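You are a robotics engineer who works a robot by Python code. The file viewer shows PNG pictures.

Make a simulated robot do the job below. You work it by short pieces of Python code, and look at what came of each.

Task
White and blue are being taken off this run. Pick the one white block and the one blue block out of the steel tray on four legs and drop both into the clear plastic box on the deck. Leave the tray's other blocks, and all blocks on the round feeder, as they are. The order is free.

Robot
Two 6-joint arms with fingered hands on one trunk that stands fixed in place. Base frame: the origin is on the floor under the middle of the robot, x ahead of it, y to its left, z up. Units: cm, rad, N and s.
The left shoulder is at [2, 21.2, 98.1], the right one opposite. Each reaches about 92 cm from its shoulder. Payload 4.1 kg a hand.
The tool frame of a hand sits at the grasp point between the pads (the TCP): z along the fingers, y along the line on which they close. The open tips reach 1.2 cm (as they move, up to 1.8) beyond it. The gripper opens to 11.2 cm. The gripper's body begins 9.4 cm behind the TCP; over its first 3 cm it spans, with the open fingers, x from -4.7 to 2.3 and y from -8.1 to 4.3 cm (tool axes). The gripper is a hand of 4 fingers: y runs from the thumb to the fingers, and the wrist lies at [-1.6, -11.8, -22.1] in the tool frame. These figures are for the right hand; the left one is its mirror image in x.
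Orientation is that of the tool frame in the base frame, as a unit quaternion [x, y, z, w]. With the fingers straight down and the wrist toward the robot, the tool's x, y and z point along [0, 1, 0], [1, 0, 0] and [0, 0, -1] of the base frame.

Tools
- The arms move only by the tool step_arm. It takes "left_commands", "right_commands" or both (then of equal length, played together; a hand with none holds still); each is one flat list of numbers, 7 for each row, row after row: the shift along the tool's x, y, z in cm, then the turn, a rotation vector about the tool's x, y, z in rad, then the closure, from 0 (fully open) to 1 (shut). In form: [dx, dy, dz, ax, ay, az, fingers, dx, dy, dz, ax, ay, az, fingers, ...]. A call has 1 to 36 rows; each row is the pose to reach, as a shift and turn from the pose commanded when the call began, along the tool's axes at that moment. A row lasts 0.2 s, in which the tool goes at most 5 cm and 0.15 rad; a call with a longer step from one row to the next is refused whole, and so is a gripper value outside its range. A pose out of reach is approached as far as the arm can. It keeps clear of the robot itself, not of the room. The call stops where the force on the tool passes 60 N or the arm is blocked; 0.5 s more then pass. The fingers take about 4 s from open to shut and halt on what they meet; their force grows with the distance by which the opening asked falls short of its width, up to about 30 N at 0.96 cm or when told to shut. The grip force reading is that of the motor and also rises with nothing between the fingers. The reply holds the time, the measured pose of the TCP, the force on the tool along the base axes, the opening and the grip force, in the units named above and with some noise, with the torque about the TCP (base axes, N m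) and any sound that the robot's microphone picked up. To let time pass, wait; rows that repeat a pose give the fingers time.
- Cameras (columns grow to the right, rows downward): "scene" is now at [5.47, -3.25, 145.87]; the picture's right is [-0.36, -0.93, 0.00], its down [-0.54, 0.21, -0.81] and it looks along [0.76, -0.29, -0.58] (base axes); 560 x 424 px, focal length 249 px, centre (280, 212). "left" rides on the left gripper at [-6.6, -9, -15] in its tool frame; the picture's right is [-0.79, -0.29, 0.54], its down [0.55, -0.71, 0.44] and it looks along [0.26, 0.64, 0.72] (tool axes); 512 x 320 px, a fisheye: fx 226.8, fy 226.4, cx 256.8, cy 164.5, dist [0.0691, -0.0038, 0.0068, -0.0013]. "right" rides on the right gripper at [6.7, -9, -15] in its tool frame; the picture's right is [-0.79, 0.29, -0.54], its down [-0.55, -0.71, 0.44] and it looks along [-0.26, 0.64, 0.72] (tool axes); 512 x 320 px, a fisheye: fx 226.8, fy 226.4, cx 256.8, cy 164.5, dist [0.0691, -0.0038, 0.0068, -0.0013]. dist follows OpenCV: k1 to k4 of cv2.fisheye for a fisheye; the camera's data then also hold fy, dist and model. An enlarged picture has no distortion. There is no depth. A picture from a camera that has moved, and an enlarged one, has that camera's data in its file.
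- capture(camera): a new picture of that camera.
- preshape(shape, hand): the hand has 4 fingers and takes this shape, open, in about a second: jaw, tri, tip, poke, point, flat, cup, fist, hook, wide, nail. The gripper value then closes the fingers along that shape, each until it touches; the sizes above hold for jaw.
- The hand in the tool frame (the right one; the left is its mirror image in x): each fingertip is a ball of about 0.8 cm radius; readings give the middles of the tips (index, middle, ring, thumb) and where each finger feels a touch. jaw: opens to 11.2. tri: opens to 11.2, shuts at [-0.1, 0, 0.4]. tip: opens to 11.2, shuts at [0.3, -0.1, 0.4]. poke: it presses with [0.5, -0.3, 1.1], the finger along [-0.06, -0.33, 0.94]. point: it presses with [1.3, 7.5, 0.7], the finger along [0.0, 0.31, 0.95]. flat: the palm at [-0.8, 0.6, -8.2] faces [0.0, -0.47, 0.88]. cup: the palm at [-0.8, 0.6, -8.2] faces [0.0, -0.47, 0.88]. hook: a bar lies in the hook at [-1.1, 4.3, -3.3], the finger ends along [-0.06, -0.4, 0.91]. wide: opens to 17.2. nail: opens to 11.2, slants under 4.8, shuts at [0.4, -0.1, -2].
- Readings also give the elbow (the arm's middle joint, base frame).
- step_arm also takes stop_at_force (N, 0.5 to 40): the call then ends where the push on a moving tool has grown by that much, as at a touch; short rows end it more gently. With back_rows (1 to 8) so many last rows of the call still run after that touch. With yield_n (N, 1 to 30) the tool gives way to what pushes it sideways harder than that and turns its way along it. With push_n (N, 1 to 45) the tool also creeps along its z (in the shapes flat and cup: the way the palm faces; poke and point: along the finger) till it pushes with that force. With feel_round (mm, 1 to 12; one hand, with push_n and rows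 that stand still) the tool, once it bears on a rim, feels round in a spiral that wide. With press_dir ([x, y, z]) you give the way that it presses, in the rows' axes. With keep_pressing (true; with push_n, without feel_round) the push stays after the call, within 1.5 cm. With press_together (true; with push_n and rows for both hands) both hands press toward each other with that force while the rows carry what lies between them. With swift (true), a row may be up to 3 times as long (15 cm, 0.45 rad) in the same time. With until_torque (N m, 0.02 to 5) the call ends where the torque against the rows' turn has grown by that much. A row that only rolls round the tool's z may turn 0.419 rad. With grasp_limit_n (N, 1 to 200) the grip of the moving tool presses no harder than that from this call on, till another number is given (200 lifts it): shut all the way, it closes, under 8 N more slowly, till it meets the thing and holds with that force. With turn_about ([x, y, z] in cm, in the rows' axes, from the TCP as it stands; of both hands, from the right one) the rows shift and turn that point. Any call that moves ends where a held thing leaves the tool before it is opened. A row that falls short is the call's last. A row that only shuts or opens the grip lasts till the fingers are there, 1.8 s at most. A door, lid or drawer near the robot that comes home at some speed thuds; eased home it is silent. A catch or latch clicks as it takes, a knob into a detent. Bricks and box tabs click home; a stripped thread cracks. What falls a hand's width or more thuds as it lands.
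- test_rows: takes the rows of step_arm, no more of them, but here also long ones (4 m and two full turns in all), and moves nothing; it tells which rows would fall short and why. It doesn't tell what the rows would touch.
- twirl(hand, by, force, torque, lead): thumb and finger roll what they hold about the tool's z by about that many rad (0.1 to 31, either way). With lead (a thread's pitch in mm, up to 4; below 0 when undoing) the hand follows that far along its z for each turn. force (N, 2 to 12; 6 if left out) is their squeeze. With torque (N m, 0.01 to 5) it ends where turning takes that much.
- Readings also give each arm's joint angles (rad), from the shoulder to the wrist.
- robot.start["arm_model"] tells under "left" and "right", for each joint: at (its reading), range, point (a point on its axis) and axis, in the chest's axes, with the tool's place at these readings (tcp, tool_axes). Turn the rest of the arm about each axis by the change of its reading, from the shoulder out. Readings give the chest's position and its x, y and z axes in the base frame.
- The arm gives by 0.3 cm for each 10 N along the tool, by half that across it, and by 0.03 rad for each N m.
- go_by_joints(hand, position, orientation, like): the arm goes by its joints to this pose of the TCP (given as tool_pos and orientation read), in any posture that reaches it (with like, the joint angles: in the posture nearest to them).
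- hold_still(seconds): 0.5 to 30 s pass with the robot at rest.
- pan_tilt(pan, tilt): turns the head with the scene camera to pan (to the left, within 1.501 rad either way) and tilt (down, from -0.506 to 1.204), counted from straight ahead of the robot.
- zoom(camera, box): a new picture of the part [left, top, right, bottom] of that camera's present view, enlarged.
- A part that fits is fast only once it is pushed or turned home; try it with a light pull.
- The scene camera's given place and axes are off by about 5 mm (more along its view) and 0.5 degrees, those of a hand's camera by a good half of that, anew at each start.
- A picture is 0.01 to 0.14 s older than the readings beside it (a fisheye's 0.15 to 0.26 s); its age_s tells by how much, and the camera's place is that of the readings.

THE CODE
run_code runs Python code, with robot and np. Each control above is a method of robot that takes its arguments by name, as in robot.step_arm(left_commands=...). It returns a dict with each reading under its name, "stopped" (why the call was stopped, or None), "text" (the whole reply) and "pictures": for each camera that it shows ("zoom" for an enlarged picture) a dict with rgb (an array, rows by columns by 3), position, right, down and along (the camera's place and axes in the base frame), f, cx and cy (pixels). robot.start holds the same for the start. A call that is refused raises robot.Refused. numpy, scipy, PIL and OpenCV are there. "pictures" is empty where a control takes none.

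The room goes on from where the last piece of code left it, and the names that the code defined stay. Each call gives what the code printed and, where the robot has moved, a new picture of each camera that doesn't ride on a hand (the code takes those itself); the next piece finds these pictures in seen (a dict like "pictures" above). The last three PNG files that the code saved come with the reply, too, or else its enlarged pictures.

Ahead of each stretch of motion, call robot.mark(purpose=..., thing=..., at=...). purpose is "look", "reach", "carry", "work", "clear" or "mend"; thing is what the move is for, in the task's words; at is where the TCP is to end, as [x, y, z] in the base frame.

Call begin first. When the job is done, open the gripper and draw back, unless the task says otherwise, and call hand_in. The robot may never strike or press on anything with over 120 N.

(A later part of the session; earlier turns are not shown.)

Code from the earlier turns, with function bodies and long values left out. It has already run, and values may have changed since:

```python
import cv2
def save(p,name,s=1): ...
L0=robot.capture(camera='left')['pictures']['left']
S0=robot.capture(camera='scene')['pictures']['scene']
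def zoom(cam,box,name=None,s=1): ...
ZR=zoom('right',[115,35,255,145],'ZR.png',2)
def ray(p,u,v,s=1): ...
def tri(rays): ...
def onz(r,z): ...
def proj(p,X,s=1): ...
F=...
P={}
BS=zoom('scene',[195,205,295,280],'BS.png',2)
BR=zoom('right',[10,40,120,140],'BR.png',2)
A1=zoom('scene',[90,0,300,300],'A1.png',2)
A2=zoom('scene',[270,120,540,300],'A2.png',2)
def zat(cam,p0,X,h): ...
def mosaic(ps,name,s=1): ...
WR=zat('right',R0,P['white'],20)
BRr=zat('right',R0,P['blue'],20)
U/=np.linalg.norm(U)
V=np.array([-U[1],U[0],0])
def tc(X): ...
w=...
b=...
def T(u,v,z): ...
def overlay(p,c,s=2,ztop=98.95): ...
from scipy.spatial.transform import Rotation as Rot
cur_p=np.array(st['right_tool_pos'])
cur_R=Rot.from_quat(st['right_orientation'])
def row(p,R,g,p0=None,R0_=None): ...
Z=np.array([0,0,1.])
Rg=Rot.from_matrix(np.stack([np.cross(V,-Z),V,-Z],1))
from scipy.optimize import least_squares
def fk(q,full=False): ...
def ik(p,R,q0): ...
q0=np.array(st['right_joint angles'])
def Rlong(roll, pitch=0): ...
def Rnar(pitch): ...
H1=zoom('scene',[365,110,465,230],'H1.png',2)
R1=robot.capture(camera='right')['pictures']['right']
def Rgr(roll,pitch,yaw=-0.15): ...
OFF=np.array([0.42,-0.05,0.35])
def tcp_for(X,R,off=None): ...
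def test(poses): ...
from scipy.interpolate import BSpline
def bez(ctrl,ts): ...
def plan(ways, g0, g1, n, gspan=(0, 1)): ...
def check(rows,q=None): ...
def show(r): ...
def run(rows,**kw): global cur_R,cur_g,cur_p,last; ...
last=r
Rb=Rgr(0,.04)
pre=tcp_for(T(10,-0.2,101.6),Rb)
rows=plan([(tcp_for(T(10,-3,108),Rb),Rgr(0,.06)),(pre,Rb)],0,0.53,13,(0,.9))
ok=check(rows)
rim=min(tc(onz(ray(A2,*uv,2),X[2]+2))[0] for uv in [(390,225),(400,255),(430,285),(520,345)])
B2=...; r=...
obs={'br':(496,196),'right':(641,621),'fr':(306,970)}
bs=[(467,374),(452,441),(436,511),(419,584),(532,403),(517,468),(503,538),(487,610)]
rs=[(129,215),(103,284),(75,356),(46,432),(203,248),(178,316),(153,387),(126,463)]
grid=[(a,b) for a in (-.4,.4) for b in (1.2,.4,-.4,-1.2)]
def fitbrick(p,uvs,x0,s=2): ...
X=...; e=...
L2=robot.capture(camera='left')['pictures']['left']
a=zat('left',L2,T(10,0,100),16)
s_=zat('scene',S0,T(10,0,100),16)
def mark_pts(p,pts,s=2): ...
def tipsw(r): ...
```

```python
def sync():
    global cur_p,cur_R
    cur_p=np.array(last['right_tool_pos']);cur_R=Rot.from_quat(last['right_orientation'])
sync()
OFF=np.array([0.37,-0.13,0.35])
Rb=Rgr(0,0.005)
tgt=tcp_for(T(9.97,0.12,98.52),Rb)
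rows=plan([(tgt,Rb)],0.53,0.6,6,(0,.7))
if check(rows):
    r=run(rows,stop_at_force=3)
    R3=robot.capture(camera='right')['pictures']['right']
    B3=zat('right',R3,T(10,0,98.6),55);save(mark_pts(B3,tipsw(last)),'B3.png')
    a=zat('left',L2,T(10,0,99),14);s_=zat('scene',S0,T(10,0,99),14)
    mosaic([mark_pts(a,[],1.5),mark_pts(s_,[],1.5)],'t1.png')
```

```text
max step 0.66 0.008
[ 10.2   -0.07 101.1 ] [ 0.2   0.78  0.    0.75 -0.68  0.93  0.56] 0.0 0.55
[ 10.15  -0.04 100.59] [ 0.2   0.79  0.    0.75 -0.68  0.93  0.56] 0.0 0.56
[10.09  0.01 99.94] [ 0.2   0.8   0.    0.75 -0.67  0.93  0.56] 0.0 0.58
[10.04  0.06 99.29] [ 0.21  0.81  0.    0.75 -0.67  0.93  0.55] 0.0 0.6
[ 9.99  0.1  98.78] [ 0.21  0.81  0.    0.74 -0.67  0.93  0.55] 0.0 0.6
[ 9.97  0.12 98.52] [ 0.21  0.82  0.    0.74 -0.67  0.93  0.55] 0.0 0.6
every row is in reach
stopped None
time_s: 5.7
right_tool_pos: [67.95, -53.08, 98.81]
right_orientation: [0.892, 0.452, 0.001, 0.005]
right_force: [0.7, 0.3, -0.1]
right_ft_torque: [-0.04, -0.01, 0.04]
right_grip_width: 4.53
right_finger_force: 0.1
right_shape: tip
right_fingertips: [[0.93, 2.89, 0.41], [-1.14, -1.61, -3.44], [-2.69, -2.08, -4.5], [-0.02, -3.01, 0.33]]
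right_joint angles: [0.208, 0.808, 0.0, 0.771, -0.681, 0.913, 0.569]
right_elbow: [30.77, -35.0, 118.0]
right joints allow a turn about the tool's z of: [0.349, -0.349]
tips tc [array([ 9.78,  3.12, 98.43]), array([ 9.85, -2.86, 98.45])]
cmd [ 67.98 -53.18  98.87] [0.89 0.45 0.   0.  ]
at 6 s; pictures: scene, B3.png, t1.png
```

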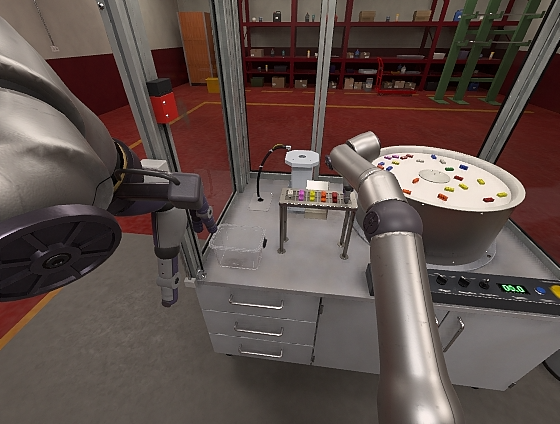

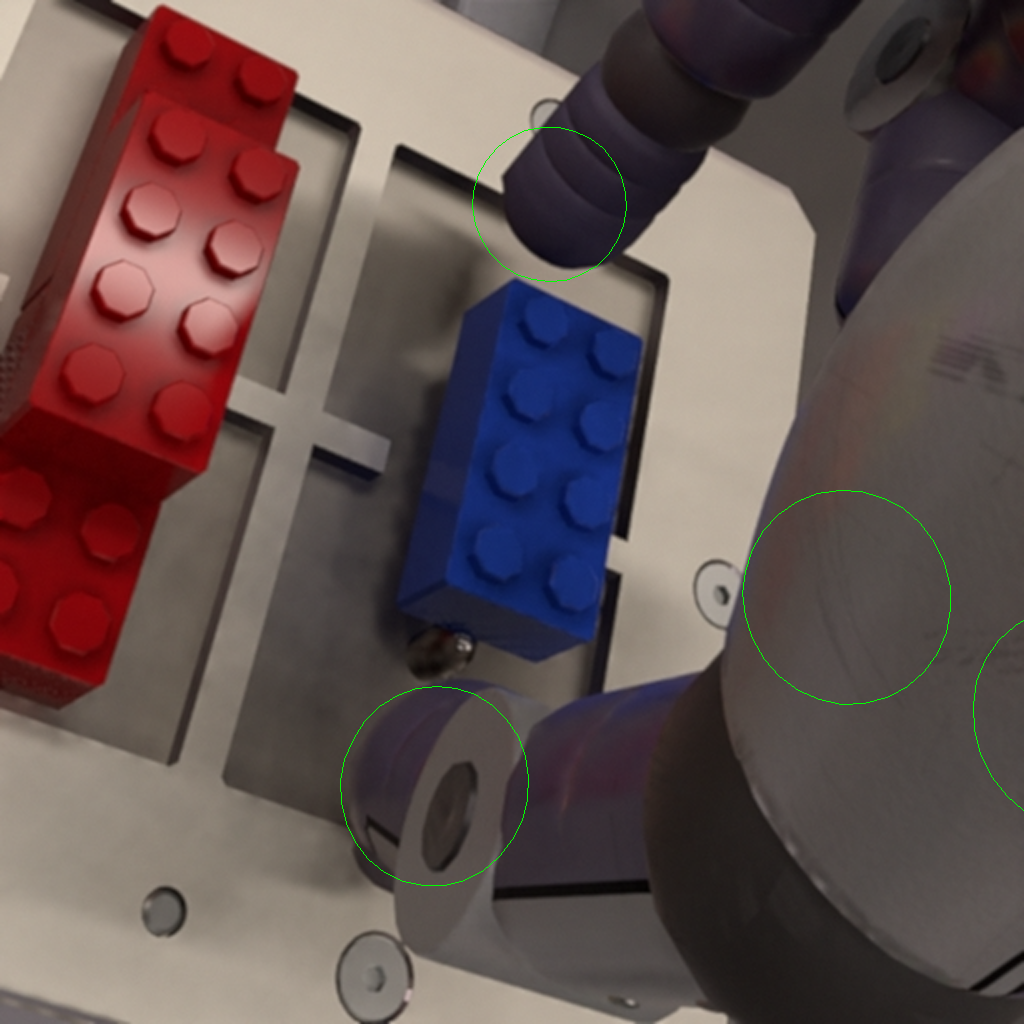

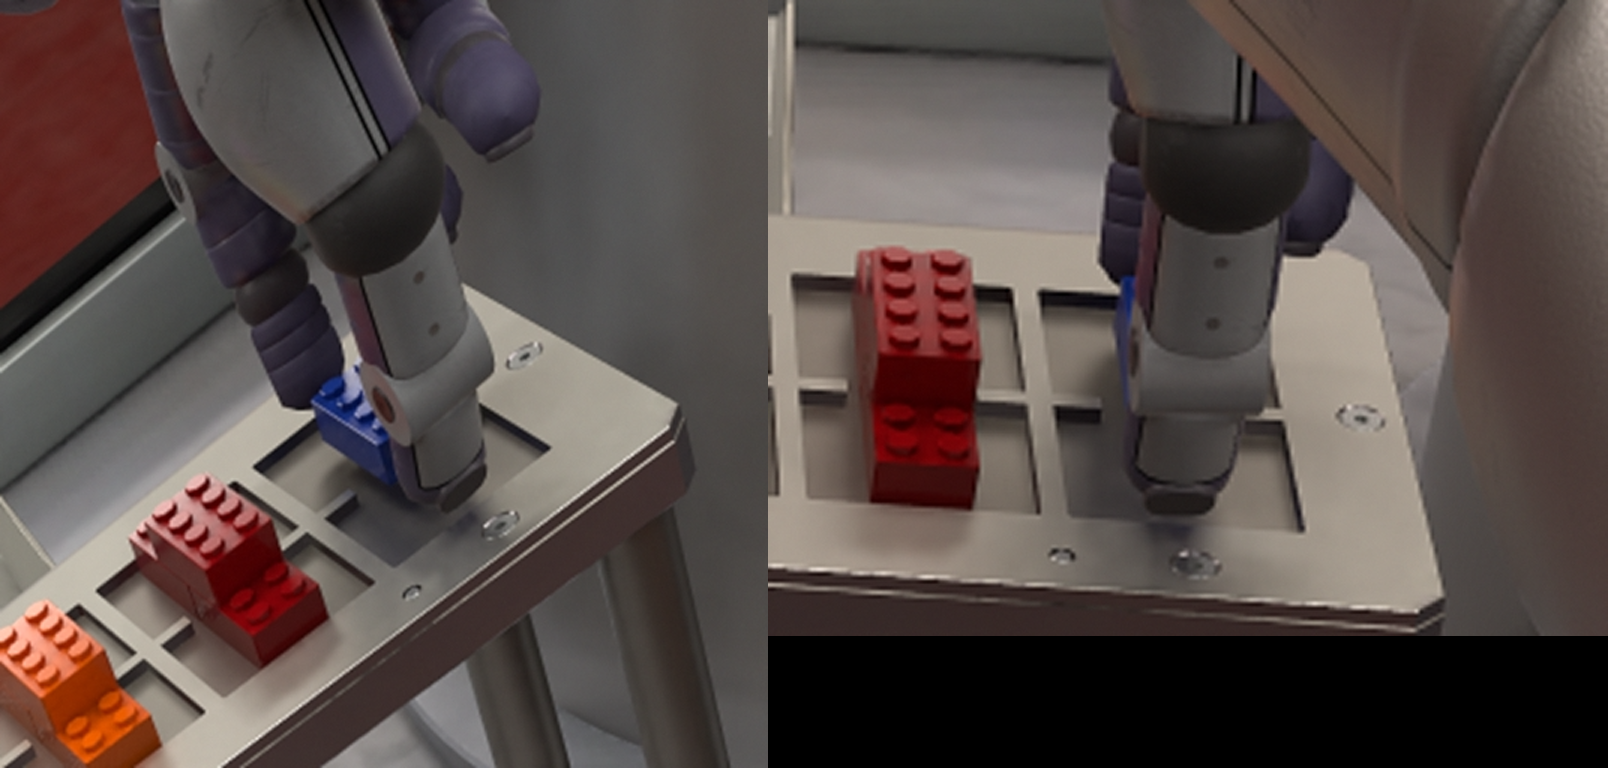

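```python
r=run([[0,0,0,0,0,0,1.0]],grasp_limit_n=6)
def looks(X,h=55):
    Rr=robot.capture(camera='right')['pictures']['right']
    Bz=zat('right',Rr,X,h);save(Bz,'B.png',2)
    a=zat('left',L2,X,14);s_=zat('scene',S0,X,14)
    mosaic([mark_pts(a,[],1.5),mark_pts(s_,[],1.5)],'t1.png');return Bz
B4=looks(T(10,0,98.8))
```

```text
stopped None
time_s: 7.2
right_tool_pos: [67.95, -53.09, 98.84]
right_orientation: [0.892, 0.452, 0.001, 0.005]
right_force: [-0.6, 0.2, 0.9]
right_mean force: [-0.13, 0.18, -0.11]
right_ft_torque: [-0.02, 0.02, -0.01]
right_grip_width: 2.9
right_finger_force: 5.7
right_shape: tip
right_fingertips: [[0.79, 2.09, 0.54], [-1.12, -1.83, -4.11], [-2.69, -2.3, -5.23], [-0.05, -2.22, 0.3]]
right_touch: [[0.63, 1.55, 0.44], -, -, [0.16, -1.61, 0.3]]
right_joint angles: [0.208, 0.808, 0.0, 0.771, -0.681, 0.913, 0.571]
right_elbow: [30.77, -35.0, 118.0]
right joints allow a turn about the tool's z of: [0.349, -0.349]
tips tc [array([ 9.81,  2.31, 98.32]), array([10.01, -2.08, 98.52])]
cmd [ 67.98 -53.18  98.87] [0.89 0.45 0.   0.  ]
at 7 s; pictures: scene, B.png, t1.png
```

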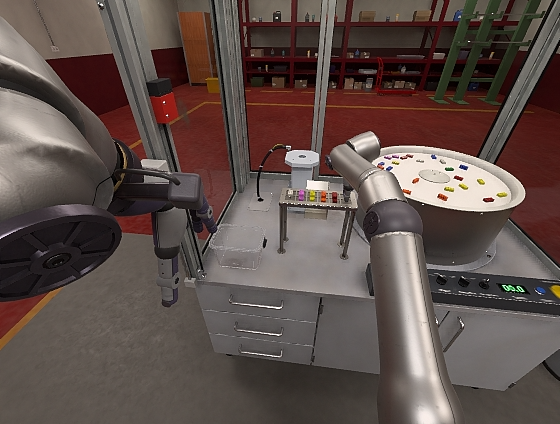

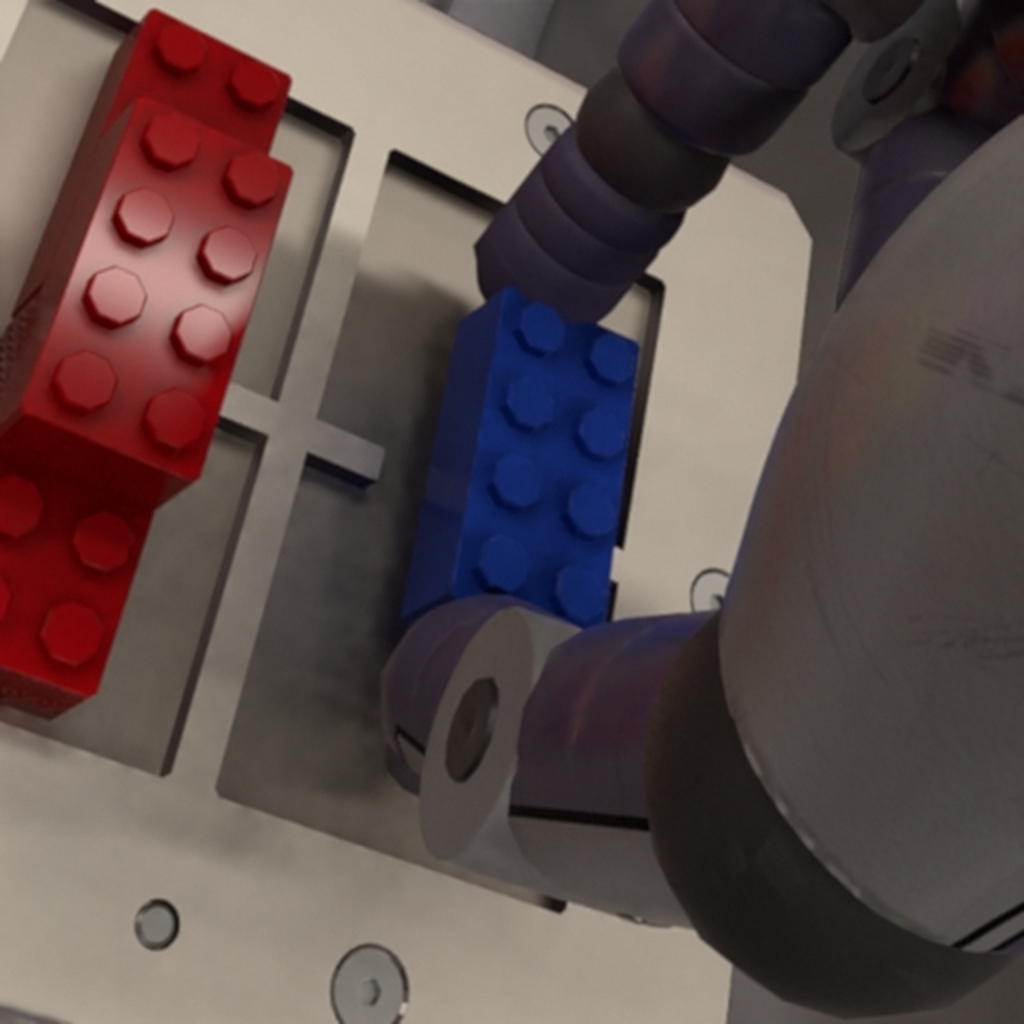

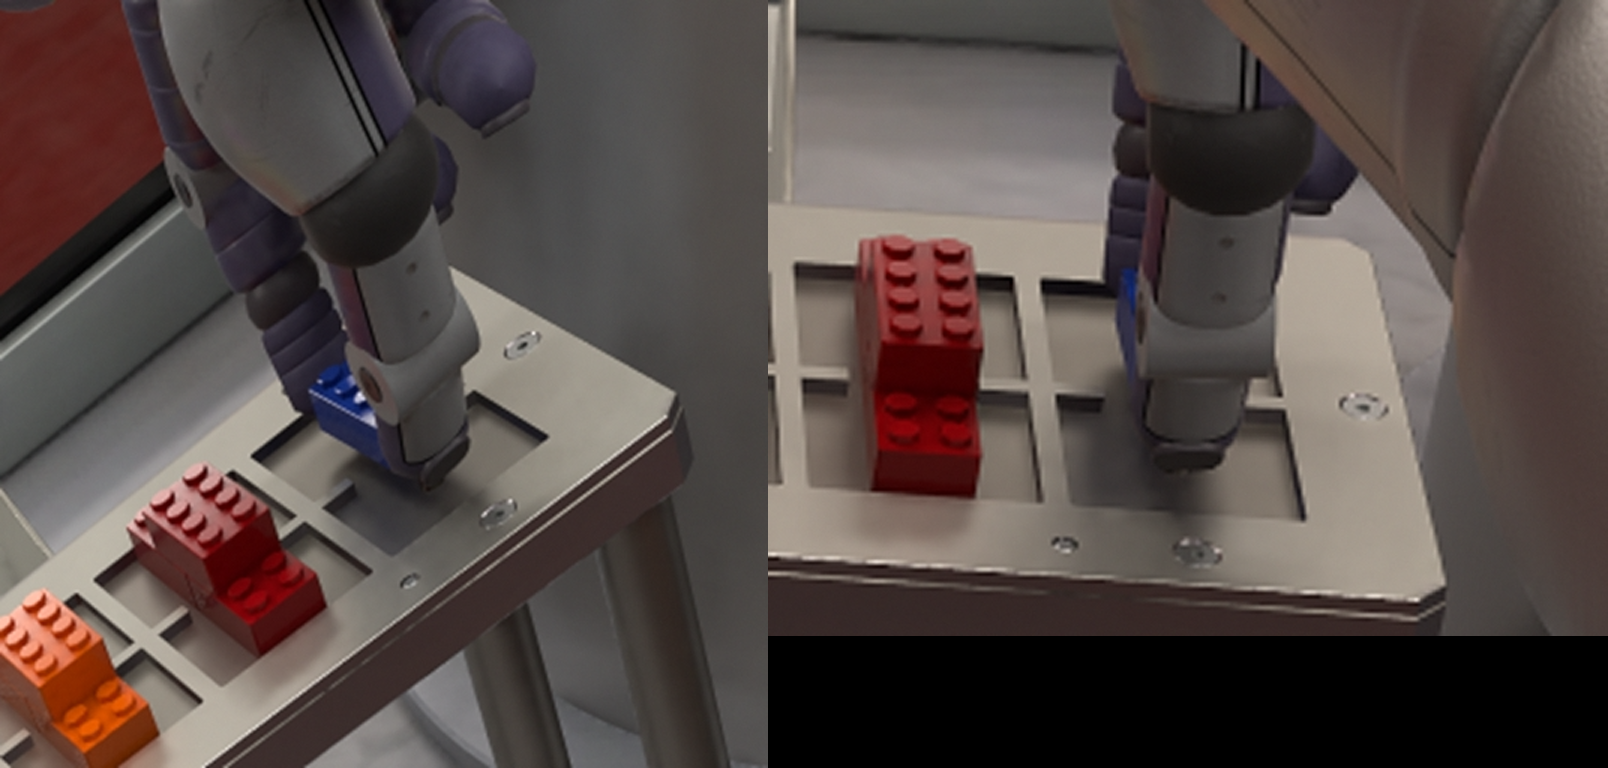

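```python
for uv in [(400,234),(700,257),(250,467),(640,499),(215,360),(745,380)]: print(uv,tc(onz(ray(BS,*uv,2),84.2)))
for uv in [(650,425),(850,570),(330,510),(600,668),(400,398),(800,660)]: print('R',uv,tc(onz(ray(BR,*uv,2),84.2)))
print('post',tc(np.array([73.69,2.19,75.17])))
X,e=tri([ray(A1,465,291,2),ray(L0,209,151,2)]);print('switch',tc(X),e)
X,e=tri([ray(A1,504,332,2),ray(L0,251,183,2)]);print('switch corner',tc(X),e)
print('white box',[tc(onz(ray(A1,472,455,2),z)) for z in (100,105,110)])
Rd=Rgr(0.12,0.2,0.25)
DROP=T(-27.3,-9.3,80.5)
ways=[(tcp_for(T(9.95,0.1,103),Rgr(0,.05)),Rgr(0,.05)),
      (tcp_for(T(6,-4,104.5),Rgr(0,.1,-.1)),Rgr(0,.1,-.1)),
      (tcp_for(T(-16,-10,104),Rgr(.1,.2,.1)),Rgr(.1,.2,.1)),
      (tcp_for(T(-27.3,-9.5,97),Rd),Rd),(tcp_for(DROP,Rd),Rd)]
rows=plan(ways,1,1,24)
ok=check(rows)
q=np.array(last['right_joint angles'])
for rw in rows[10:]:
    p=cur_p+cur_R.apply(rw[:3]);R=cur_R*Rot.from_rotvec(rw[3:6]);q,e=ik(p,R,q);pts=fk(q,True)[2]
    print('cam',tc(p+R.apply([6.7,-9,-15])),'j6',tc(pts[5]),'side',tc(p+R.apply([-5.2,4.5,-9])),'elbow',pts[3])
```

```text
(400, 234) [-33.12  -4.03  84.2 ]
(700, 257) [-22.36  -4.05  84.2 ]
(250, 467) [-34.58 -16.15  84.2 ]
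(640, 499) [-21.95 -16.12  84.2 ]
(215, 360) [-37.39 -11.3   84.2 ]
(745, 380) [-19.66 -10.21  84.2 ]
R (650, 425) [-33.16  -3.87  84.2 ]
R (850, 570) [-22.61  -3.99  84.2 ]
R (330, 510) [-33.1  -16.54  84.2 ]
R (600, 668) [-22.93 -15.97  84.2 ]
R (400, 398) [-37.31 -10.5   84.2 ]
R (800, 660) [-19.52 -10.09  84.2 ]
post [-41.31 -20.54  75.17]
switch [-37.12 -22.5  133.37] [0.07, 0.07]
switch corner [-38.82 -17.41 127.98] [1.39, 1.39]
white box [array([-66.59,  18.23, 100.  ]), array([-59.85,   7.7 , 105.  ]), array([-53.1 ,  -2.83, 110.  ])]
max step 3.51 0.037
[ 9.95  0.1  99.33] [ 0.21  0.81  0.    0.73 -0.67  0.94  0.55] 0.0 1.0
[  9.84  -0.01 100.49] [ 0.2   0.8   0.    0.73 -0.67  0.94  0.55] 0.0 1.0
[  9.51  -0.36 101.94] [ 0.18  0.77  0.    0.77 -0.69  0.93  0.57] 0.0 1.0
[  8.66  -1.24 103.32] [ 0.16  0.7   0.    0.88 -0.73  0.89  0.62] 0.0 1.0
[  7.12  -2.63 103.96] [ 0.13  0.63  0.    1.04 -0.8   0.82  0.72] 0.0 1.0
[  4.89  -3.77 104.19] [ 0.1   0.59  0.    1.15 -0.87  0.77  0.81] 0.0 1.0
[  2.28  -4.78 104.29] [ 0.06  0.56  0.    1.24 -0.93  0.73  0.9 ] 0.0 1.0
[ -0.59  -5.72 104.31] [ 0.02  0.55  0.    1.31 -0.99  0.71  0.98] 0.0 1.0
[ -3.68  -6.63 104.28] [-0.02  0.55  0.    1.36 -1.05  0.68  1.07] 0.0 1.0
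[ -6.93  -7.51 104.18] [-0.06  0.56  0.    1.4  -1.11  0.66  1.15] 0.0 1.0
[-10.29  -8.32 103.91] [-0.1   0.57  0.    1.42 -1.17  0.65  1.22] 0.0 1.0
[-13.69  -9.02 103.39] [-0.14  0.6   0.    1.43 -1.22  0.63  1.29] 0.0 1.0
[-17.05  -9.53 102.55] [-0.17  0.64  0.    1.43 -1.27  0.62  1.34] 0.0 1.0
[-20.24  -9.76 101.28] [-0.2   0.69  0.    1.4  -1.3   0.6   1.38] 0.0 1.0
[-22.99  -9.69  99.4 ] [-0.21  0.75  0.    1.37 -1.34  0.58  1.4 ] 0.0 1.0
[-24.8   -9.59  96.7 ] [-0.2   0.81  0.    1.37 -1.42  0.55  1.48] 0.0 1.0
[-25.88  -9.51  93.79] [-0.18  0.85  0.    1.39 -1.54  0.51  1.59] 0.0 1.0
[-26.52  -9.46  90.98] [-0.16  0.89  0.    1.41 -1.66  0.49  1.7 ] 0.0 1.0
[-26.9   -9.41  88.4 ] [-0.13  0.93  0.    1.42 -1.77  0.48  1.81] 0.0 1.0
[-27.11  -9.37  86.11] [-0.11  0.96  0.    1.42 -1.86  0.47  1.9 ] 0.0 1.0
[-27.22  -9.35  84.15] [-0.09  0.99  0.    1.43 -1.94  0.47  1.97] 0.0 1.0
[-27.28  -9.33  82.55] [-0.08  1.01  0.    1.42 -2.    0.47  2.03] 0.0 1.0
[-27.3   -9.31  81.33] [-0.07  1.03  0.    1.42 -2.05  0.47  2.07] 0.0 1.0
[-27.3  -9.3  80.5] [-0.06  1.05  0.    1.42 -2.08  0.47  2.09] 0.0 1.0
every row is in reach
cam [-15.21 -20.01 117.82] j6 [ -6.29 -23.62 123.81] side [ -4.25  -5.13 113.56] elbow [ 25.11 -28.96 126.43]
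cam [-18.11 -21.06 117.17] j6 [ -9.03 -24.46 123.04] side [ -7.68  -5.76 113.05] elbow [ 25.81 -27.81 126.13]
cam [-20.97 -21.88 116.21] j6 [-11.74 -25.03 121.98] side [-11.1   -6.18 112.21] elbow [ 26.8  -26.57 125.53]
cam [-23.68 -22.37 114.84] j6 [-14.33 -25.22 120.57] side [-14.4   -6.28 110.96] elbow [ 28.08 -25.29 124.56]
cam [-26.01 -22.46 112.89] j6 [-16.58 -25.02 118.63] side [-17.29  -6.05 109.1 ] elbow [ 29.55 -24.14 123.19]
cam [-27.54 -22.46 110.15] j6 [-18.06 -24.82 115.9 ] side [-19.2   -5.84 106.42] elbow [ 30.81 -23.62 121.79]
cam [-28.45 -22.45 107.22] j6 [-18.94 -24.67 112.97] side [-20.34  -5.7  103.52] elbow [ 31.89 -23.53 120.43]
cam [-28.99 -22.42 104.4 ] j6 [-19.47 -24.58 110.15] side [-21.02  -5.61 100.72] elbow [ 32.83 -23.65 119.1 ]
cam [-29.31 -22.4  101.81] j6 [-19.78 -24.51 107.56] side [-21.41  -5.54  98.14] elbow [ 33.65 -23.85 117.81]
cam [-29.49 -22.37  99.52] j6 [-19.95 -24.46 105.27] side [-21.64  -5.5   95.85] elbow [ 34.36 -24.05 116.6 ]
cam [-29.59 -22.35  97.56] j6 [-20.05 -24.42 103.31] side [-21.76  -5.46  93.9 ] elbow [ 34.94 -24.24 115.51]
cam [-29.63 -22.33  95.96] j6 [-20.09 -24.4  101.71] side [-21.82  -5.44  92.3 ] elbow [ 35.4  -24.39 114.58]
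cam [-29.65 -22.32  94.74] j6 [-20.11 -24.38 100.49] side [-21.84  -5.42  91.08] elbow [ 35.75 -24.5  113.84]
cam [-29.65 -22.31  93.9 ] j6 [-20.11 -24.37  99.66] side [-21.84  -5.41  90.25] elbow [ 35.97 -24.57 113.33]
at 7 s; pictures: scene
```

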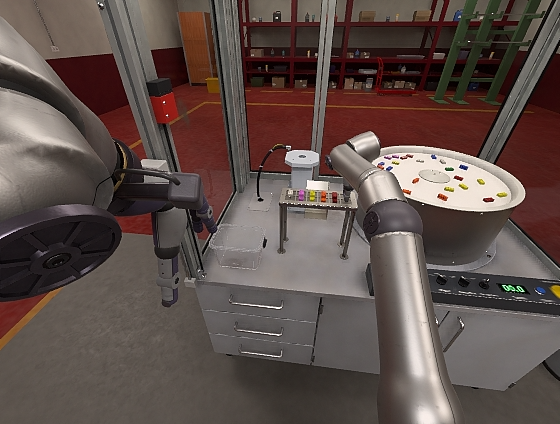

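```python
Rd=Rgr(0.1,0.1,0.25)
DROP=T(-28.3,-9.8,80.3)
Rm=Rgr(.1,.15,.1)
ways=[(tcp_for(T(9.95,0.1,103),Rgr(0,.05)),Rgr(0,.05)),
      (tcp_for(T(6,-4,104.5),Rgr(0,.1,-.1)),Rgr(0,.1,-.1)),
      (tcp_for(T(-17,-10,104),Rm),Rm),
      (tcp_for(T(-28.3,-9.9,97),Rd),Rd),(tcp_for(DROP,Rd),Rd)]
rows=plan(ways,1,1,24)
if check(rows):
    robot.mark(purpose='carry',thing='blue block',at=[float(x) for x in ways[-1][0]])
    r=run(rows)
    Rr=robot.capture(camera='right')['pictures']['right'];save(Rr,'R.png',2)
    zoom('scene',[190,190,300,285],'S.png',2)
```

```text
max step 3.59 0.038
[ 9.95  0.1  99.34] [ 0.2   0.81  0.    0.73 -0.67  0.94  0.55] 0.0 1.0
[  9.84  -0.02 100.53] [ 0.2   0.8   0.    0.73 -0.67  0.94  0.55] 0.0 1.0
[  9.49  -0.38 102.  ] [ 0.18  0.76  0.    0.77 -0.69  0.93  0.57] 0.0 1.0
[  8.61  -1.29 103.37] [ 0.16  0.7   0.    0.89 -0.73  0.88  0.63] 0.0 1.0
[  7.    -2.69 103.98] [ 0.13  0.63  0.    1.05 -0.8   0.82  0.72] 0.0 1.0
[  4.69  -3.82 104.2 ] [ 0.09  0.59  0.    1.15 -0.86  0.78  0.81] 0.0 1.0
[  2.01  -4.81 104.29] [ 0.06  0.57  0.    1.22 -0.91  0.75  0.88] 0.0 1.0
[ -0.95  -5.74 104.31] [ 0.01  0.57  0.    1.27 -0.95  0.73  0.95] 0.0 1.0
[ -4.12  -6.63 104.28] [-0.03  0.57  0.    1.31 -0.99  0.72  1.01] 0.0 1.0
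[ -7.46  -7.5  104.18] [-0.08  0.58  0.    1.33 -1.03  0.71  1.07] 0.0 1.0
[-10.9   -8.31 103.92] [-0.12  0.61  0.    1.34 -1.05  0.7   1.11] 0.0 1.0
[-14.38  -9.03 103.42] [-0.16  0.64  0.    1.33 -1.07  0.69  1.15] 0.0 1.0
[-17.81  -9.59 102.6 ] [-0.2   0.69  0.    1.3  -1.08  0.69  1.16] 0.0 1.0
[-21.08  -9.91 101.36] [-0.23  0.75  0.    1.25 -1.07  0.68  1.15] 0.0 1.0
[-23.9   -9.94  99.5 ] [-0.24  0.82  0.    1.19 -1.05  0.67  1.12] 0.0 1.0
[-25.75  -9.91  96.77] [-0.24  0.87  0.    1.18 -1.07  0.64  1.15] 0.0 1.0
[-26.85  -9.89  93.82] [-0.23  0.91  0.    1.2  -1.14  0.59  1.22] 0.0 1.0
[-27.51  -9.87  90.96] [-0.21  0.95  0.    1.24 -1.23  0.55  1.31] 0.0 1.0
[-27.89  -9.85  88.34] [-0.19  0.98  0.    1.26 -1.33  0.51  1.4 ] 0.0 1.0
[-28.11  -9.84  86.01] [-0.17  1.    0.    1.29 -1.42  0.49  1.49] 0.0 1.0
[-28.22  -9.82  84.02] [-0.15  1.03  0.    1.3  -1.51  0.47  1.57] 0.0 1.0
[-28.28  -9.81  82.39] [-0.13  1.05  0.    1.31 -1.58  0.45  1.64] 0.0 1.0
[-28.3   -9.81  81.15] [-0.12  1.07  0.    1.31 -1.63  0.45  1.69] 0.0 1.0
[-28.3  -9.8  80.3] [-0.11  1.08  0.    1.32 -1.67  0.44  1.72] 0.0 1.0
every row is in reach
stopped None
time_s: 12.4
right_tool_pos: [76.82, -14.45, 80.92]
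right_orientation: [0.783, 0.617, 0.066, 0.028]
right_force: [-0.1, 0.0, 0.0]
right_ft_torque: [-0.03, 0.01, 0.02]
right_grip_width: 2.92
right_finger_force: 6.3
right_shape: tip
right_fingertips: [[0.82, 2.07, 0.46], [-1.13, -1.98, -5.49], [-2.76, -2.35, -6.34], [-0.05, -2.22, 0.3]]
right_touch: [[0.74, 1.52, 0.4], -, -, [0.07, -1.57, 0.3]]
right_joint angles: [-0.115, 1.07, 0.0, 1.337, -1.696, 0.445, 1.752]
right_elbow: [36.21, -22.55, 113.17]
right joints allow a turn about the tool's z of: [0.698, -0.349]
tips tc [array([-29.37,  -8.18,  80.78]), array([-27.49, -12.11,  80.34])]
cmd [ 77.13 -14.73  80.64] [0.78 0.62 0.07 0.03]
at 12 s; pictures: scene, R.png, S.png
```

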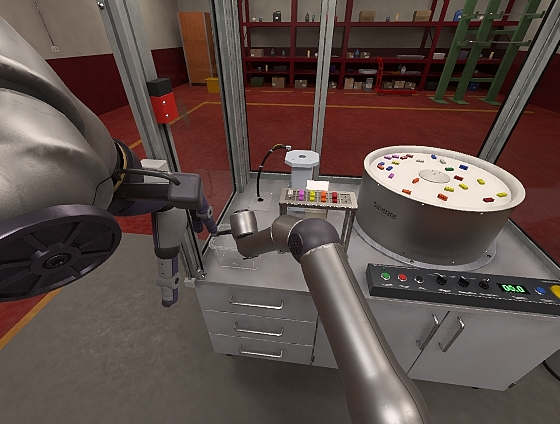

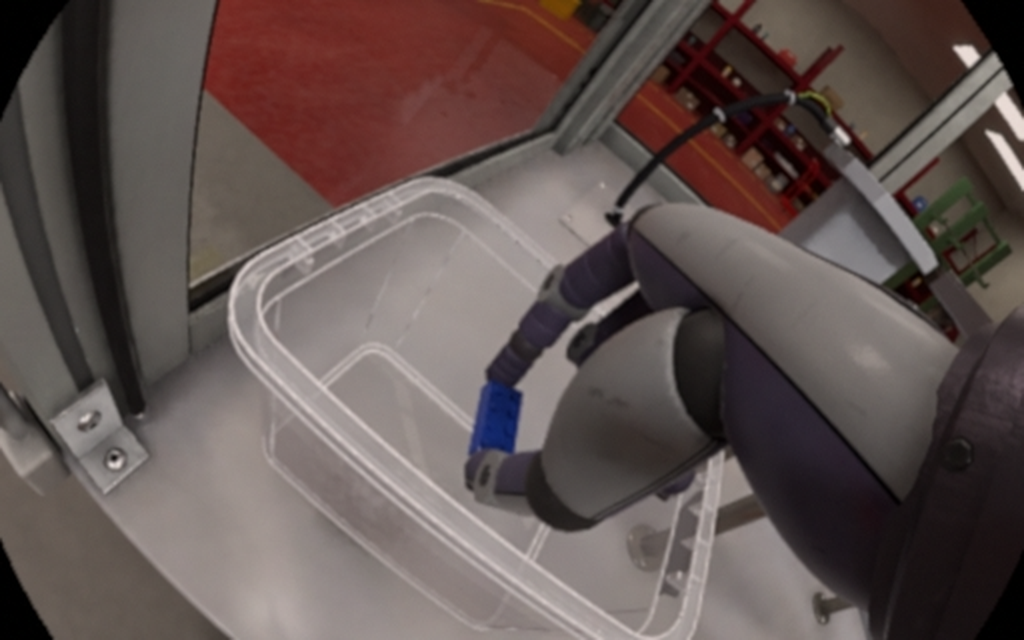

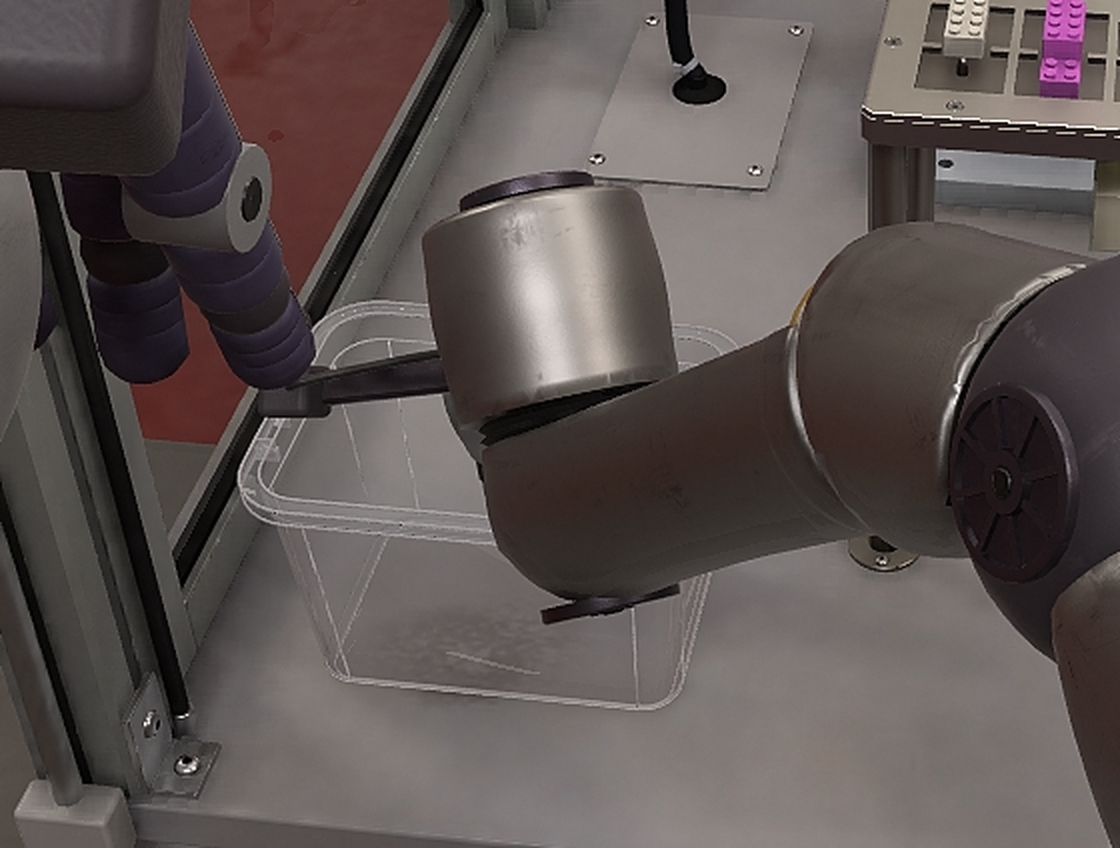

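```python
robot.mark(purpose='clear',thing='blue block',at=[float(x) for x in cur_p])
r=run([[0,0,0,0,0,0,0.55]])
Rr=robot.capture(camera='right')['pictures']['right'];save(Rr,'R.png',2)
zoom('scene',[195,205,295,280],'S.png',2)
sync()
OFF=np.array([0.39,-0.07,0.38])
Rw=Rgr(0.25,0.07,-0.17)
Rwp=Rgr(0.25,0.11,-0.17)
Ra=Rgr(.15,.15,.12);Rb2=Rgr(.25,.17,-.1)
ways=[(tcp_for(T(-28.3,-10,95),Rd),Rd),(tcp_for(T(-22,-8,105),Ra),Ra),(tcp_for(T(-11,-1.5,105),Rb2),Rb2),(tcp_for(T(-10,0.1,101.4),Rwp),Rwp)]
rows=plan(ways,.55,.55,18)
ok=check(rows)
print(ik(tcp_for(T(-10,0.1,98.45),Rw),Rw,q0))
```

```text
stopped None
time_s: 13.8
right_tool_pos: [76.9, -14.48, 80.89]
right_orientation: [0.783, 0.617, 0.067, 0.027]
right_force: [-0.4, 0.3, -0.1]
right_mean force: [0.19, 0.02, -0.05]
right_ft_torque: [-0.04, -0.01, 0.02]
right_grip_width: 5.06
right_finger_force: 0.0
right_shape: tip
right_fingertips: [[0.94, 3.21, 0.37], [-1.09, -1.56, -3.73], [-2.63, -2.23, -4.52], [-0.01, -3.33, 0.37]]
right_joint angles: [-0.115, 1.07, 0.0, 1.337, -1.695, 0.443, 1.752]
right_elbow: [36.11, -22.35, 113.31]
right joints allow a turn about the tool's z of: [0.698, -0.349]
tips tc [array([-29.77,  -7.04,  80.99]), array([-27.28, -13.1 ,  80.11])]
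cmd [ 77.13 -14.73  80.64] [0.78 0.62 0.07 0.03]
max step 3.28 0.057
[-28.44 -10.06  81.38] [-0.12  1.06  0.    1.33 -1.65  0.45  1.71] 0.0 0.55
[-28.41 -10.04  82.72] [-0.14  1.04  0.    1.33 -1.59  0.45  1.66] 0.0 0.55
[-28.34 -10.02  84.51] [-0.15  1.02  0.    1.31 -1.51  0.47  1.58] 0.0 0.55
[-28.22  -9.98  86.73] [-0.17  0.99  0.    1.29 -1.41  0.49  1.49] 0.0 0.55
[-28.    -9.91  89.33] [-0.2   0.96  0.    1.26 -1.3   0.52  1.38] 0.0 0.55
[-27.62  -9.79  92.21] [-0.22  0.94  0.    1.21 -1.19  0.57  1.27] 0.0 0.55
[-27.    -9.59  95.29] [-0.24  0.91  0.    1.16 -1.09  0.62  1.17] 0.0 0.55
[-25.98  -9.27  98.39] [-0.25  0.88  0.    1.11 -1.02  0.67  1.1 ] 0.0 0.55
[-24.34  -8.72 101.16] [-0.25  0.84  0.    1.08 -0.98  0.71  1.07] 0.0 0.55
[-22.16  -7.8  103.27] [-0.23  0.81  0.    1.05 -0.95  0.73  1.06] 0.0 0.55
[-19.72  -6.57 104.51] [-0.2   0.79  0.    1.03 -0.93  0.74  1.05] 0.0 0.55
[-17.28  -5.21 104.97] [-0.17  0.78  0.    1.01 -0.91  0.74  1.05] 0.0 0.55
[-15.05  -3.87 104.93] [-0.13  0.78  0.    0.99 -0.88  0.74  1.05] 0.0 0.55
[-13.14  -2.64 104.54] [-0.09  0.79  0.    0.94 -0.85  0.75  1.04] 0.0 0.55
[-11.68  -1.57 103.82] [-0.07  0.82  0.    0.88 -0.8   0.78  1.01] 0.0 0.55
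[-10.73  -0.75 102.91] [-0.05  0.85  0.    0.81 -0.76  0.81  0.98] 0.0 0.55
[-10.22  -0.21 102.03] [-0.03  0.89  0.    0.74 -0.73  0.84  0.95] 0.0 0.55
[-10.    0.1 101.4] [-0.03  0.92  0.    0.68 -0.71  0.87  0.93] 0.0 0.55
every row is in reach
(array([-0.01,  0.95,  0.  ,  0.69, -0.68,  0.86,  0.91]), np.float64(4.2649221419673434e-13))
at 14 s; pictures: scene, R.png, S.png
```

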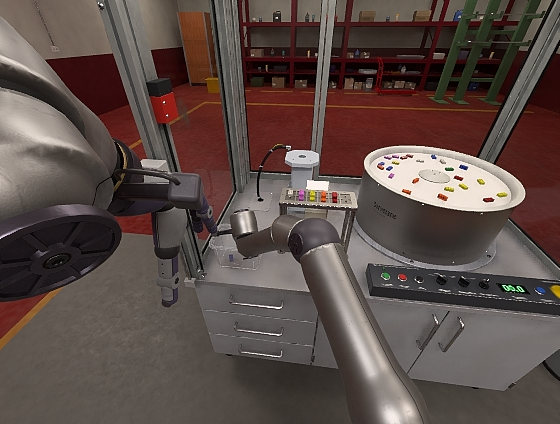

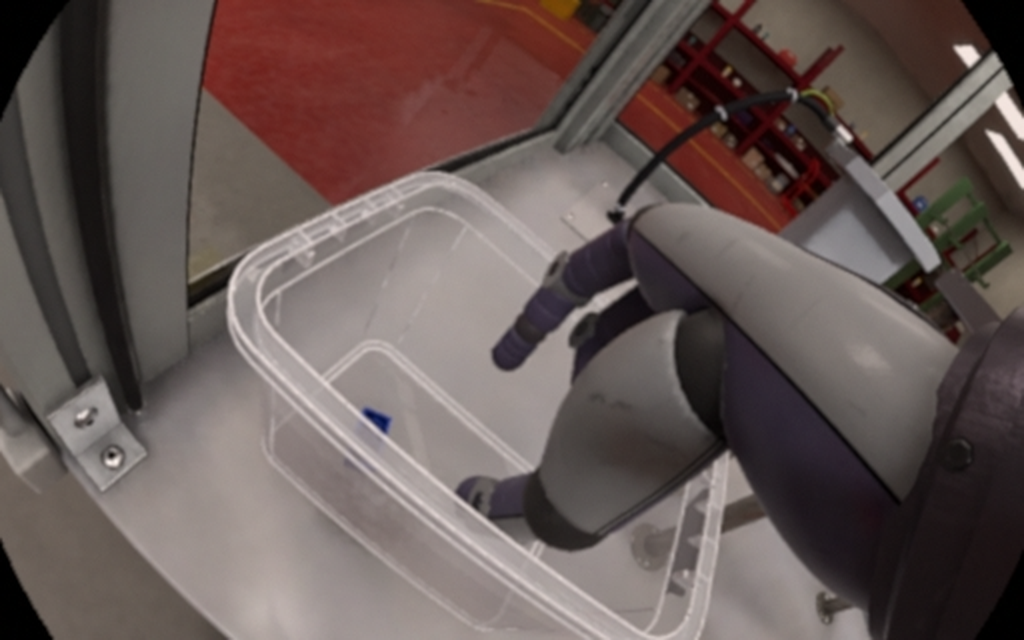

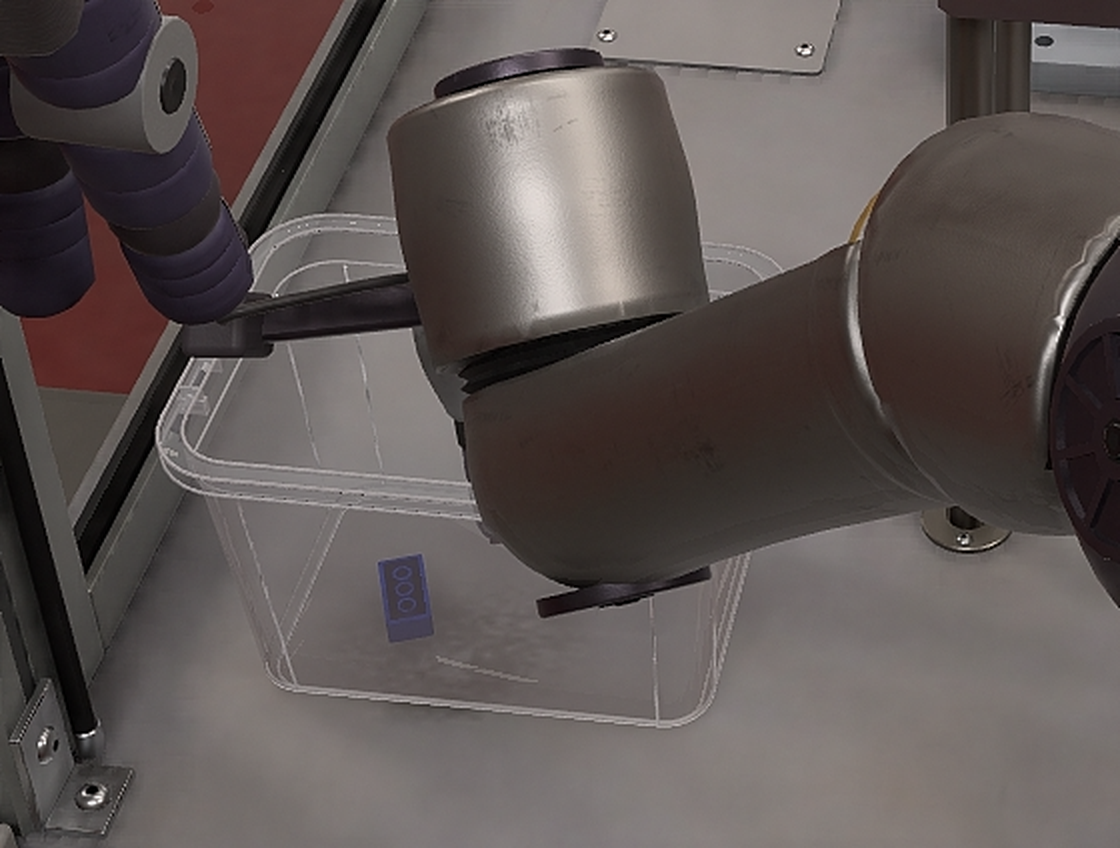

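```python
robot.mark(purpose='reach',thing='white block',at=[float(x) for x in tcp_for(T(-10,0.1,98.5),Rw)])
r=run(rows)
R5=robot.capture(camera='right')['pictures']['right']
B5=zat('right',R5,T(-10,0,100),55);save(mark_pts(B5,tipsw(last)),'B.png')
a=zat('left',L2,T(-10,0,100),16);s_=zat('scene',S0,T(-10,0,100),16)
mosaic([mark_pts(a,[],1.5),mark_pts(s_,[],1.5)],'t1.png')
```

```text
stopped None
time_s: 17.8
right_tool_pos: [77.33, -35.62, 101.32]
right_orientation: [0.892, 0.432, 0.132, -0.031]
right_force: [0.5, -0.5, 0.1]
right_ft_torque: [-0.02, -0.03, -0.02]
right_grip_width: 5.14
right_finger_force: 0.0
right_shape: tip
right_fingertips: [[0.94, 3.21, 0.37], [-1.11, -1.61, -3.43], [-2.63, -2.23, -4.52], [-0.01, -3.33, 0.37]]
right_joint angles: [-0.026, 0.944, 0.0, 0.635, -0.688, 0.894, 0.906]
right_elbow: [34.27, -26.73, 116.31]
right joints allow a turn about the tool's z of: [0.0, -0.524]
tips tc [array([ -9.92,   3.63, 101.4 ]), array([-10.26,  -2.94, 100.77])]
cmd [ 77.12 -35.53 101.67] [ 0.89  0.43  0.13 -0.03]
at 18 s; pictures: scene, B.png, t1.png
```

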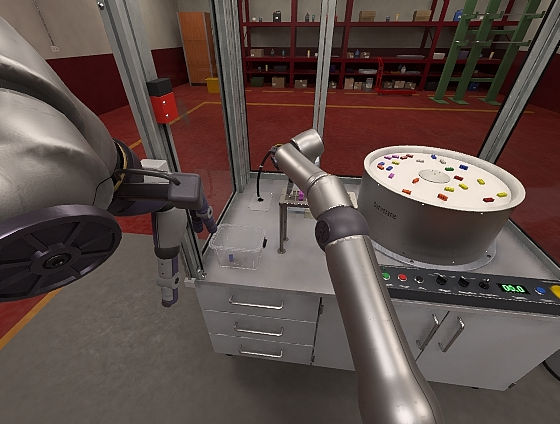

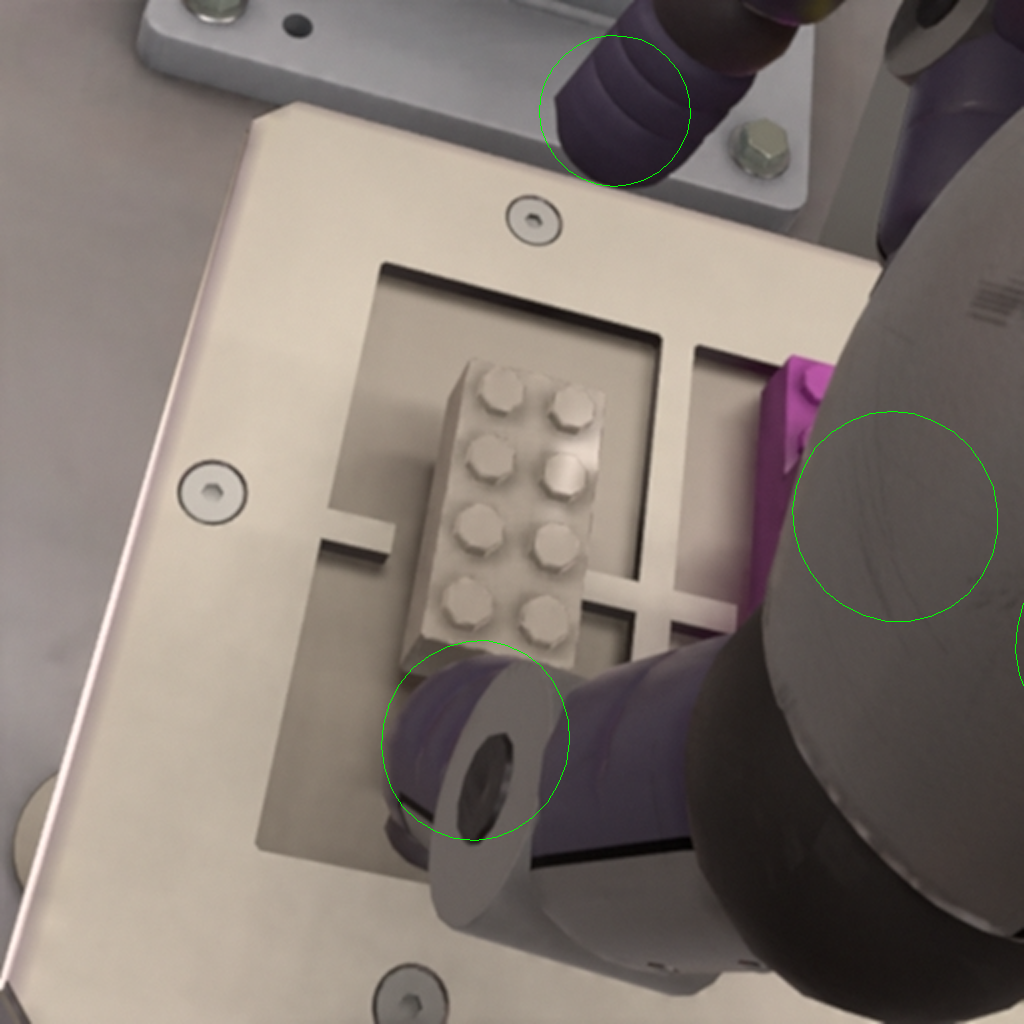

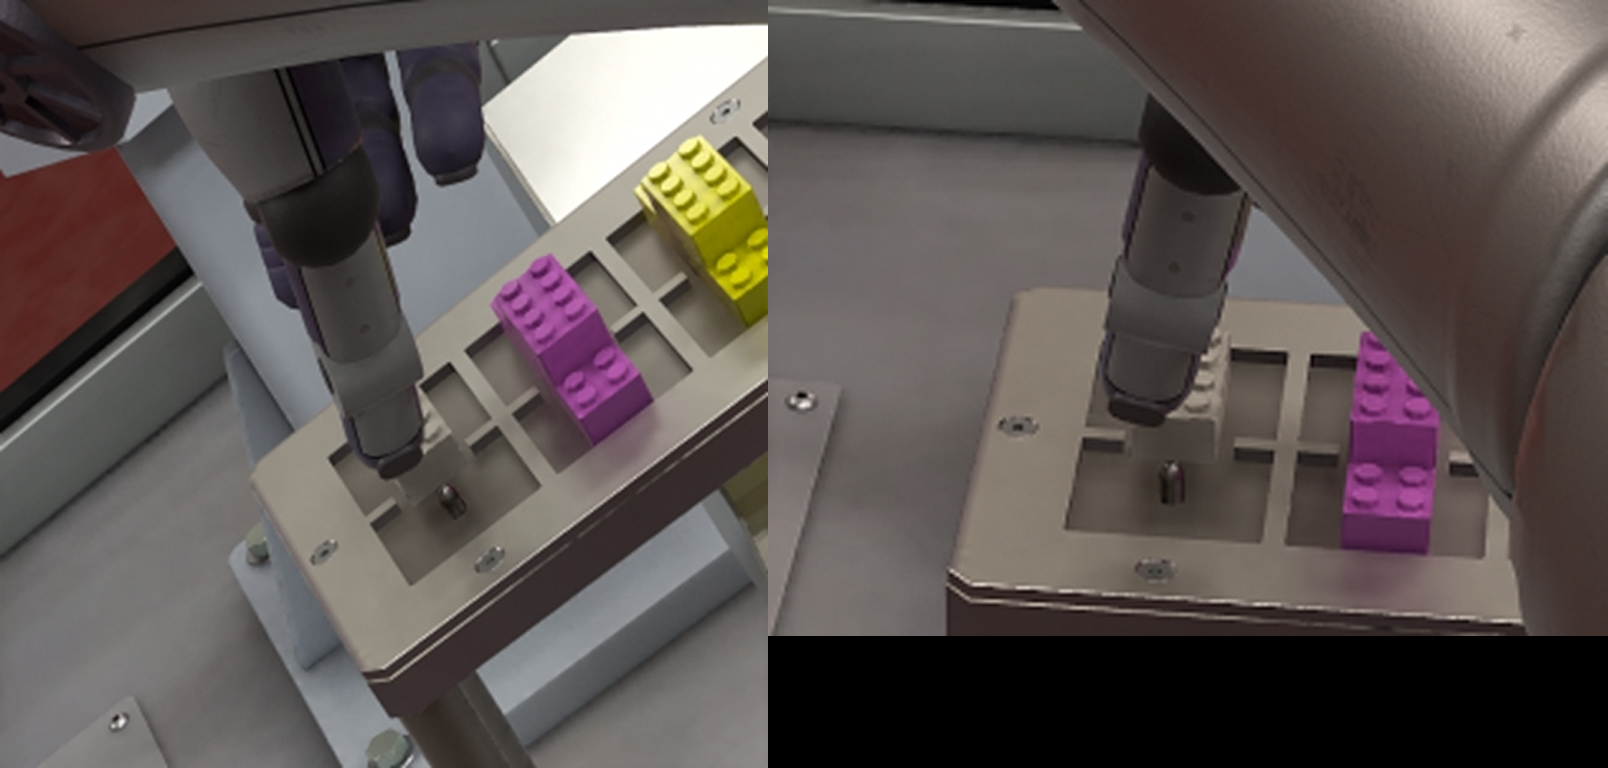

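```python
ws=[(502,389),(491,458),(479,528),(467,602),(573,407),(564,476),(556,546),(546,620)]
print('white',fitbrick(B5,ws,[-10,0,99.1,0]))
for k,uv in {'bl':(534,220),'left':(212,492),'fl':(411,1003)}.items():
    rr=ray(B5,*uv,2);X,e=tri([rr,ray(ZR,*F[k][2],2)]);print(k,tc(onz(rr,97.6)),tc(X),e)
for i,j in ((3,0),(0,1),(7,2),(4,3)):
    X,e=tri([ray(B5,*ws[i],2),ray(WR,*w[j][2])]);print(tc(X),e)
sync()
for pitch in (.03,.05,.07):
    Rw=Rgr(0.27,pitch,-0.16);p=tcp_for(T(-10,0.15,98.5),Rw)
    print(pitch,ik(p,Rw,last['right_joint angles']),[tc(p+Rw.apply(t)) for t in ([0.8,2.08,.5],[-.05,-2.22,.3])],test([(p,Rw)]))
```

```text
white (array([-9.79,  0.17, 99.13,  0.  ]), np.float64(1.2294586487659558))
bl [-9.82  4.69 97.6 ] [-9.91  4.43 97.87] [0.06, 0.06]
left [-12.79   0.21  97.6 ] [-12.87  -0.02  97.87] [0.1, 0.1]
fl [-9.81 -4.27 97.6 ] [-9.93 -4.41 97.77] [0.12, 0.12]
[-10.29  -1.19  99.31] [0.09, 0.09]
[-10.28   1.14  99.39] [0.08, 0.08]
[-9.49 -1.21 99.36] [0.09, 0.09]
[-9.5   1.14 99.4 ] [0.07, 0.07]
0.03 (array([-0.  ,  1.08,  0.  ,  0.35, -0.54,  1.05,  0.73]), np.float64(0.045561524687579694)) [array([-10.07,   2.34,  98.46]), array([-9.91, -2.04, 98.49])] every row is in reach
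0.05 (array([-0.  ,  0.98,  0.  ,  0.59, -0.6 ,  0.91,  0.83]), np.float64(9.819987183771442e-14)) [array([-10.06,   2.34,  98.51]), array([-9.92, -2.04, 98.45])] every row is in reach
0.07 (array([-0.  ,  0.94,  0.  ,  0.7 , -0.65,  0.84,  0.9 ]), np.float64(2.9051784479712602e-12)) [array([-10.05,   2.34,  98.55]), array([-9.93, -2.04, 98.4 ])] every row is in reach
at 18 s; pictures: scene
```

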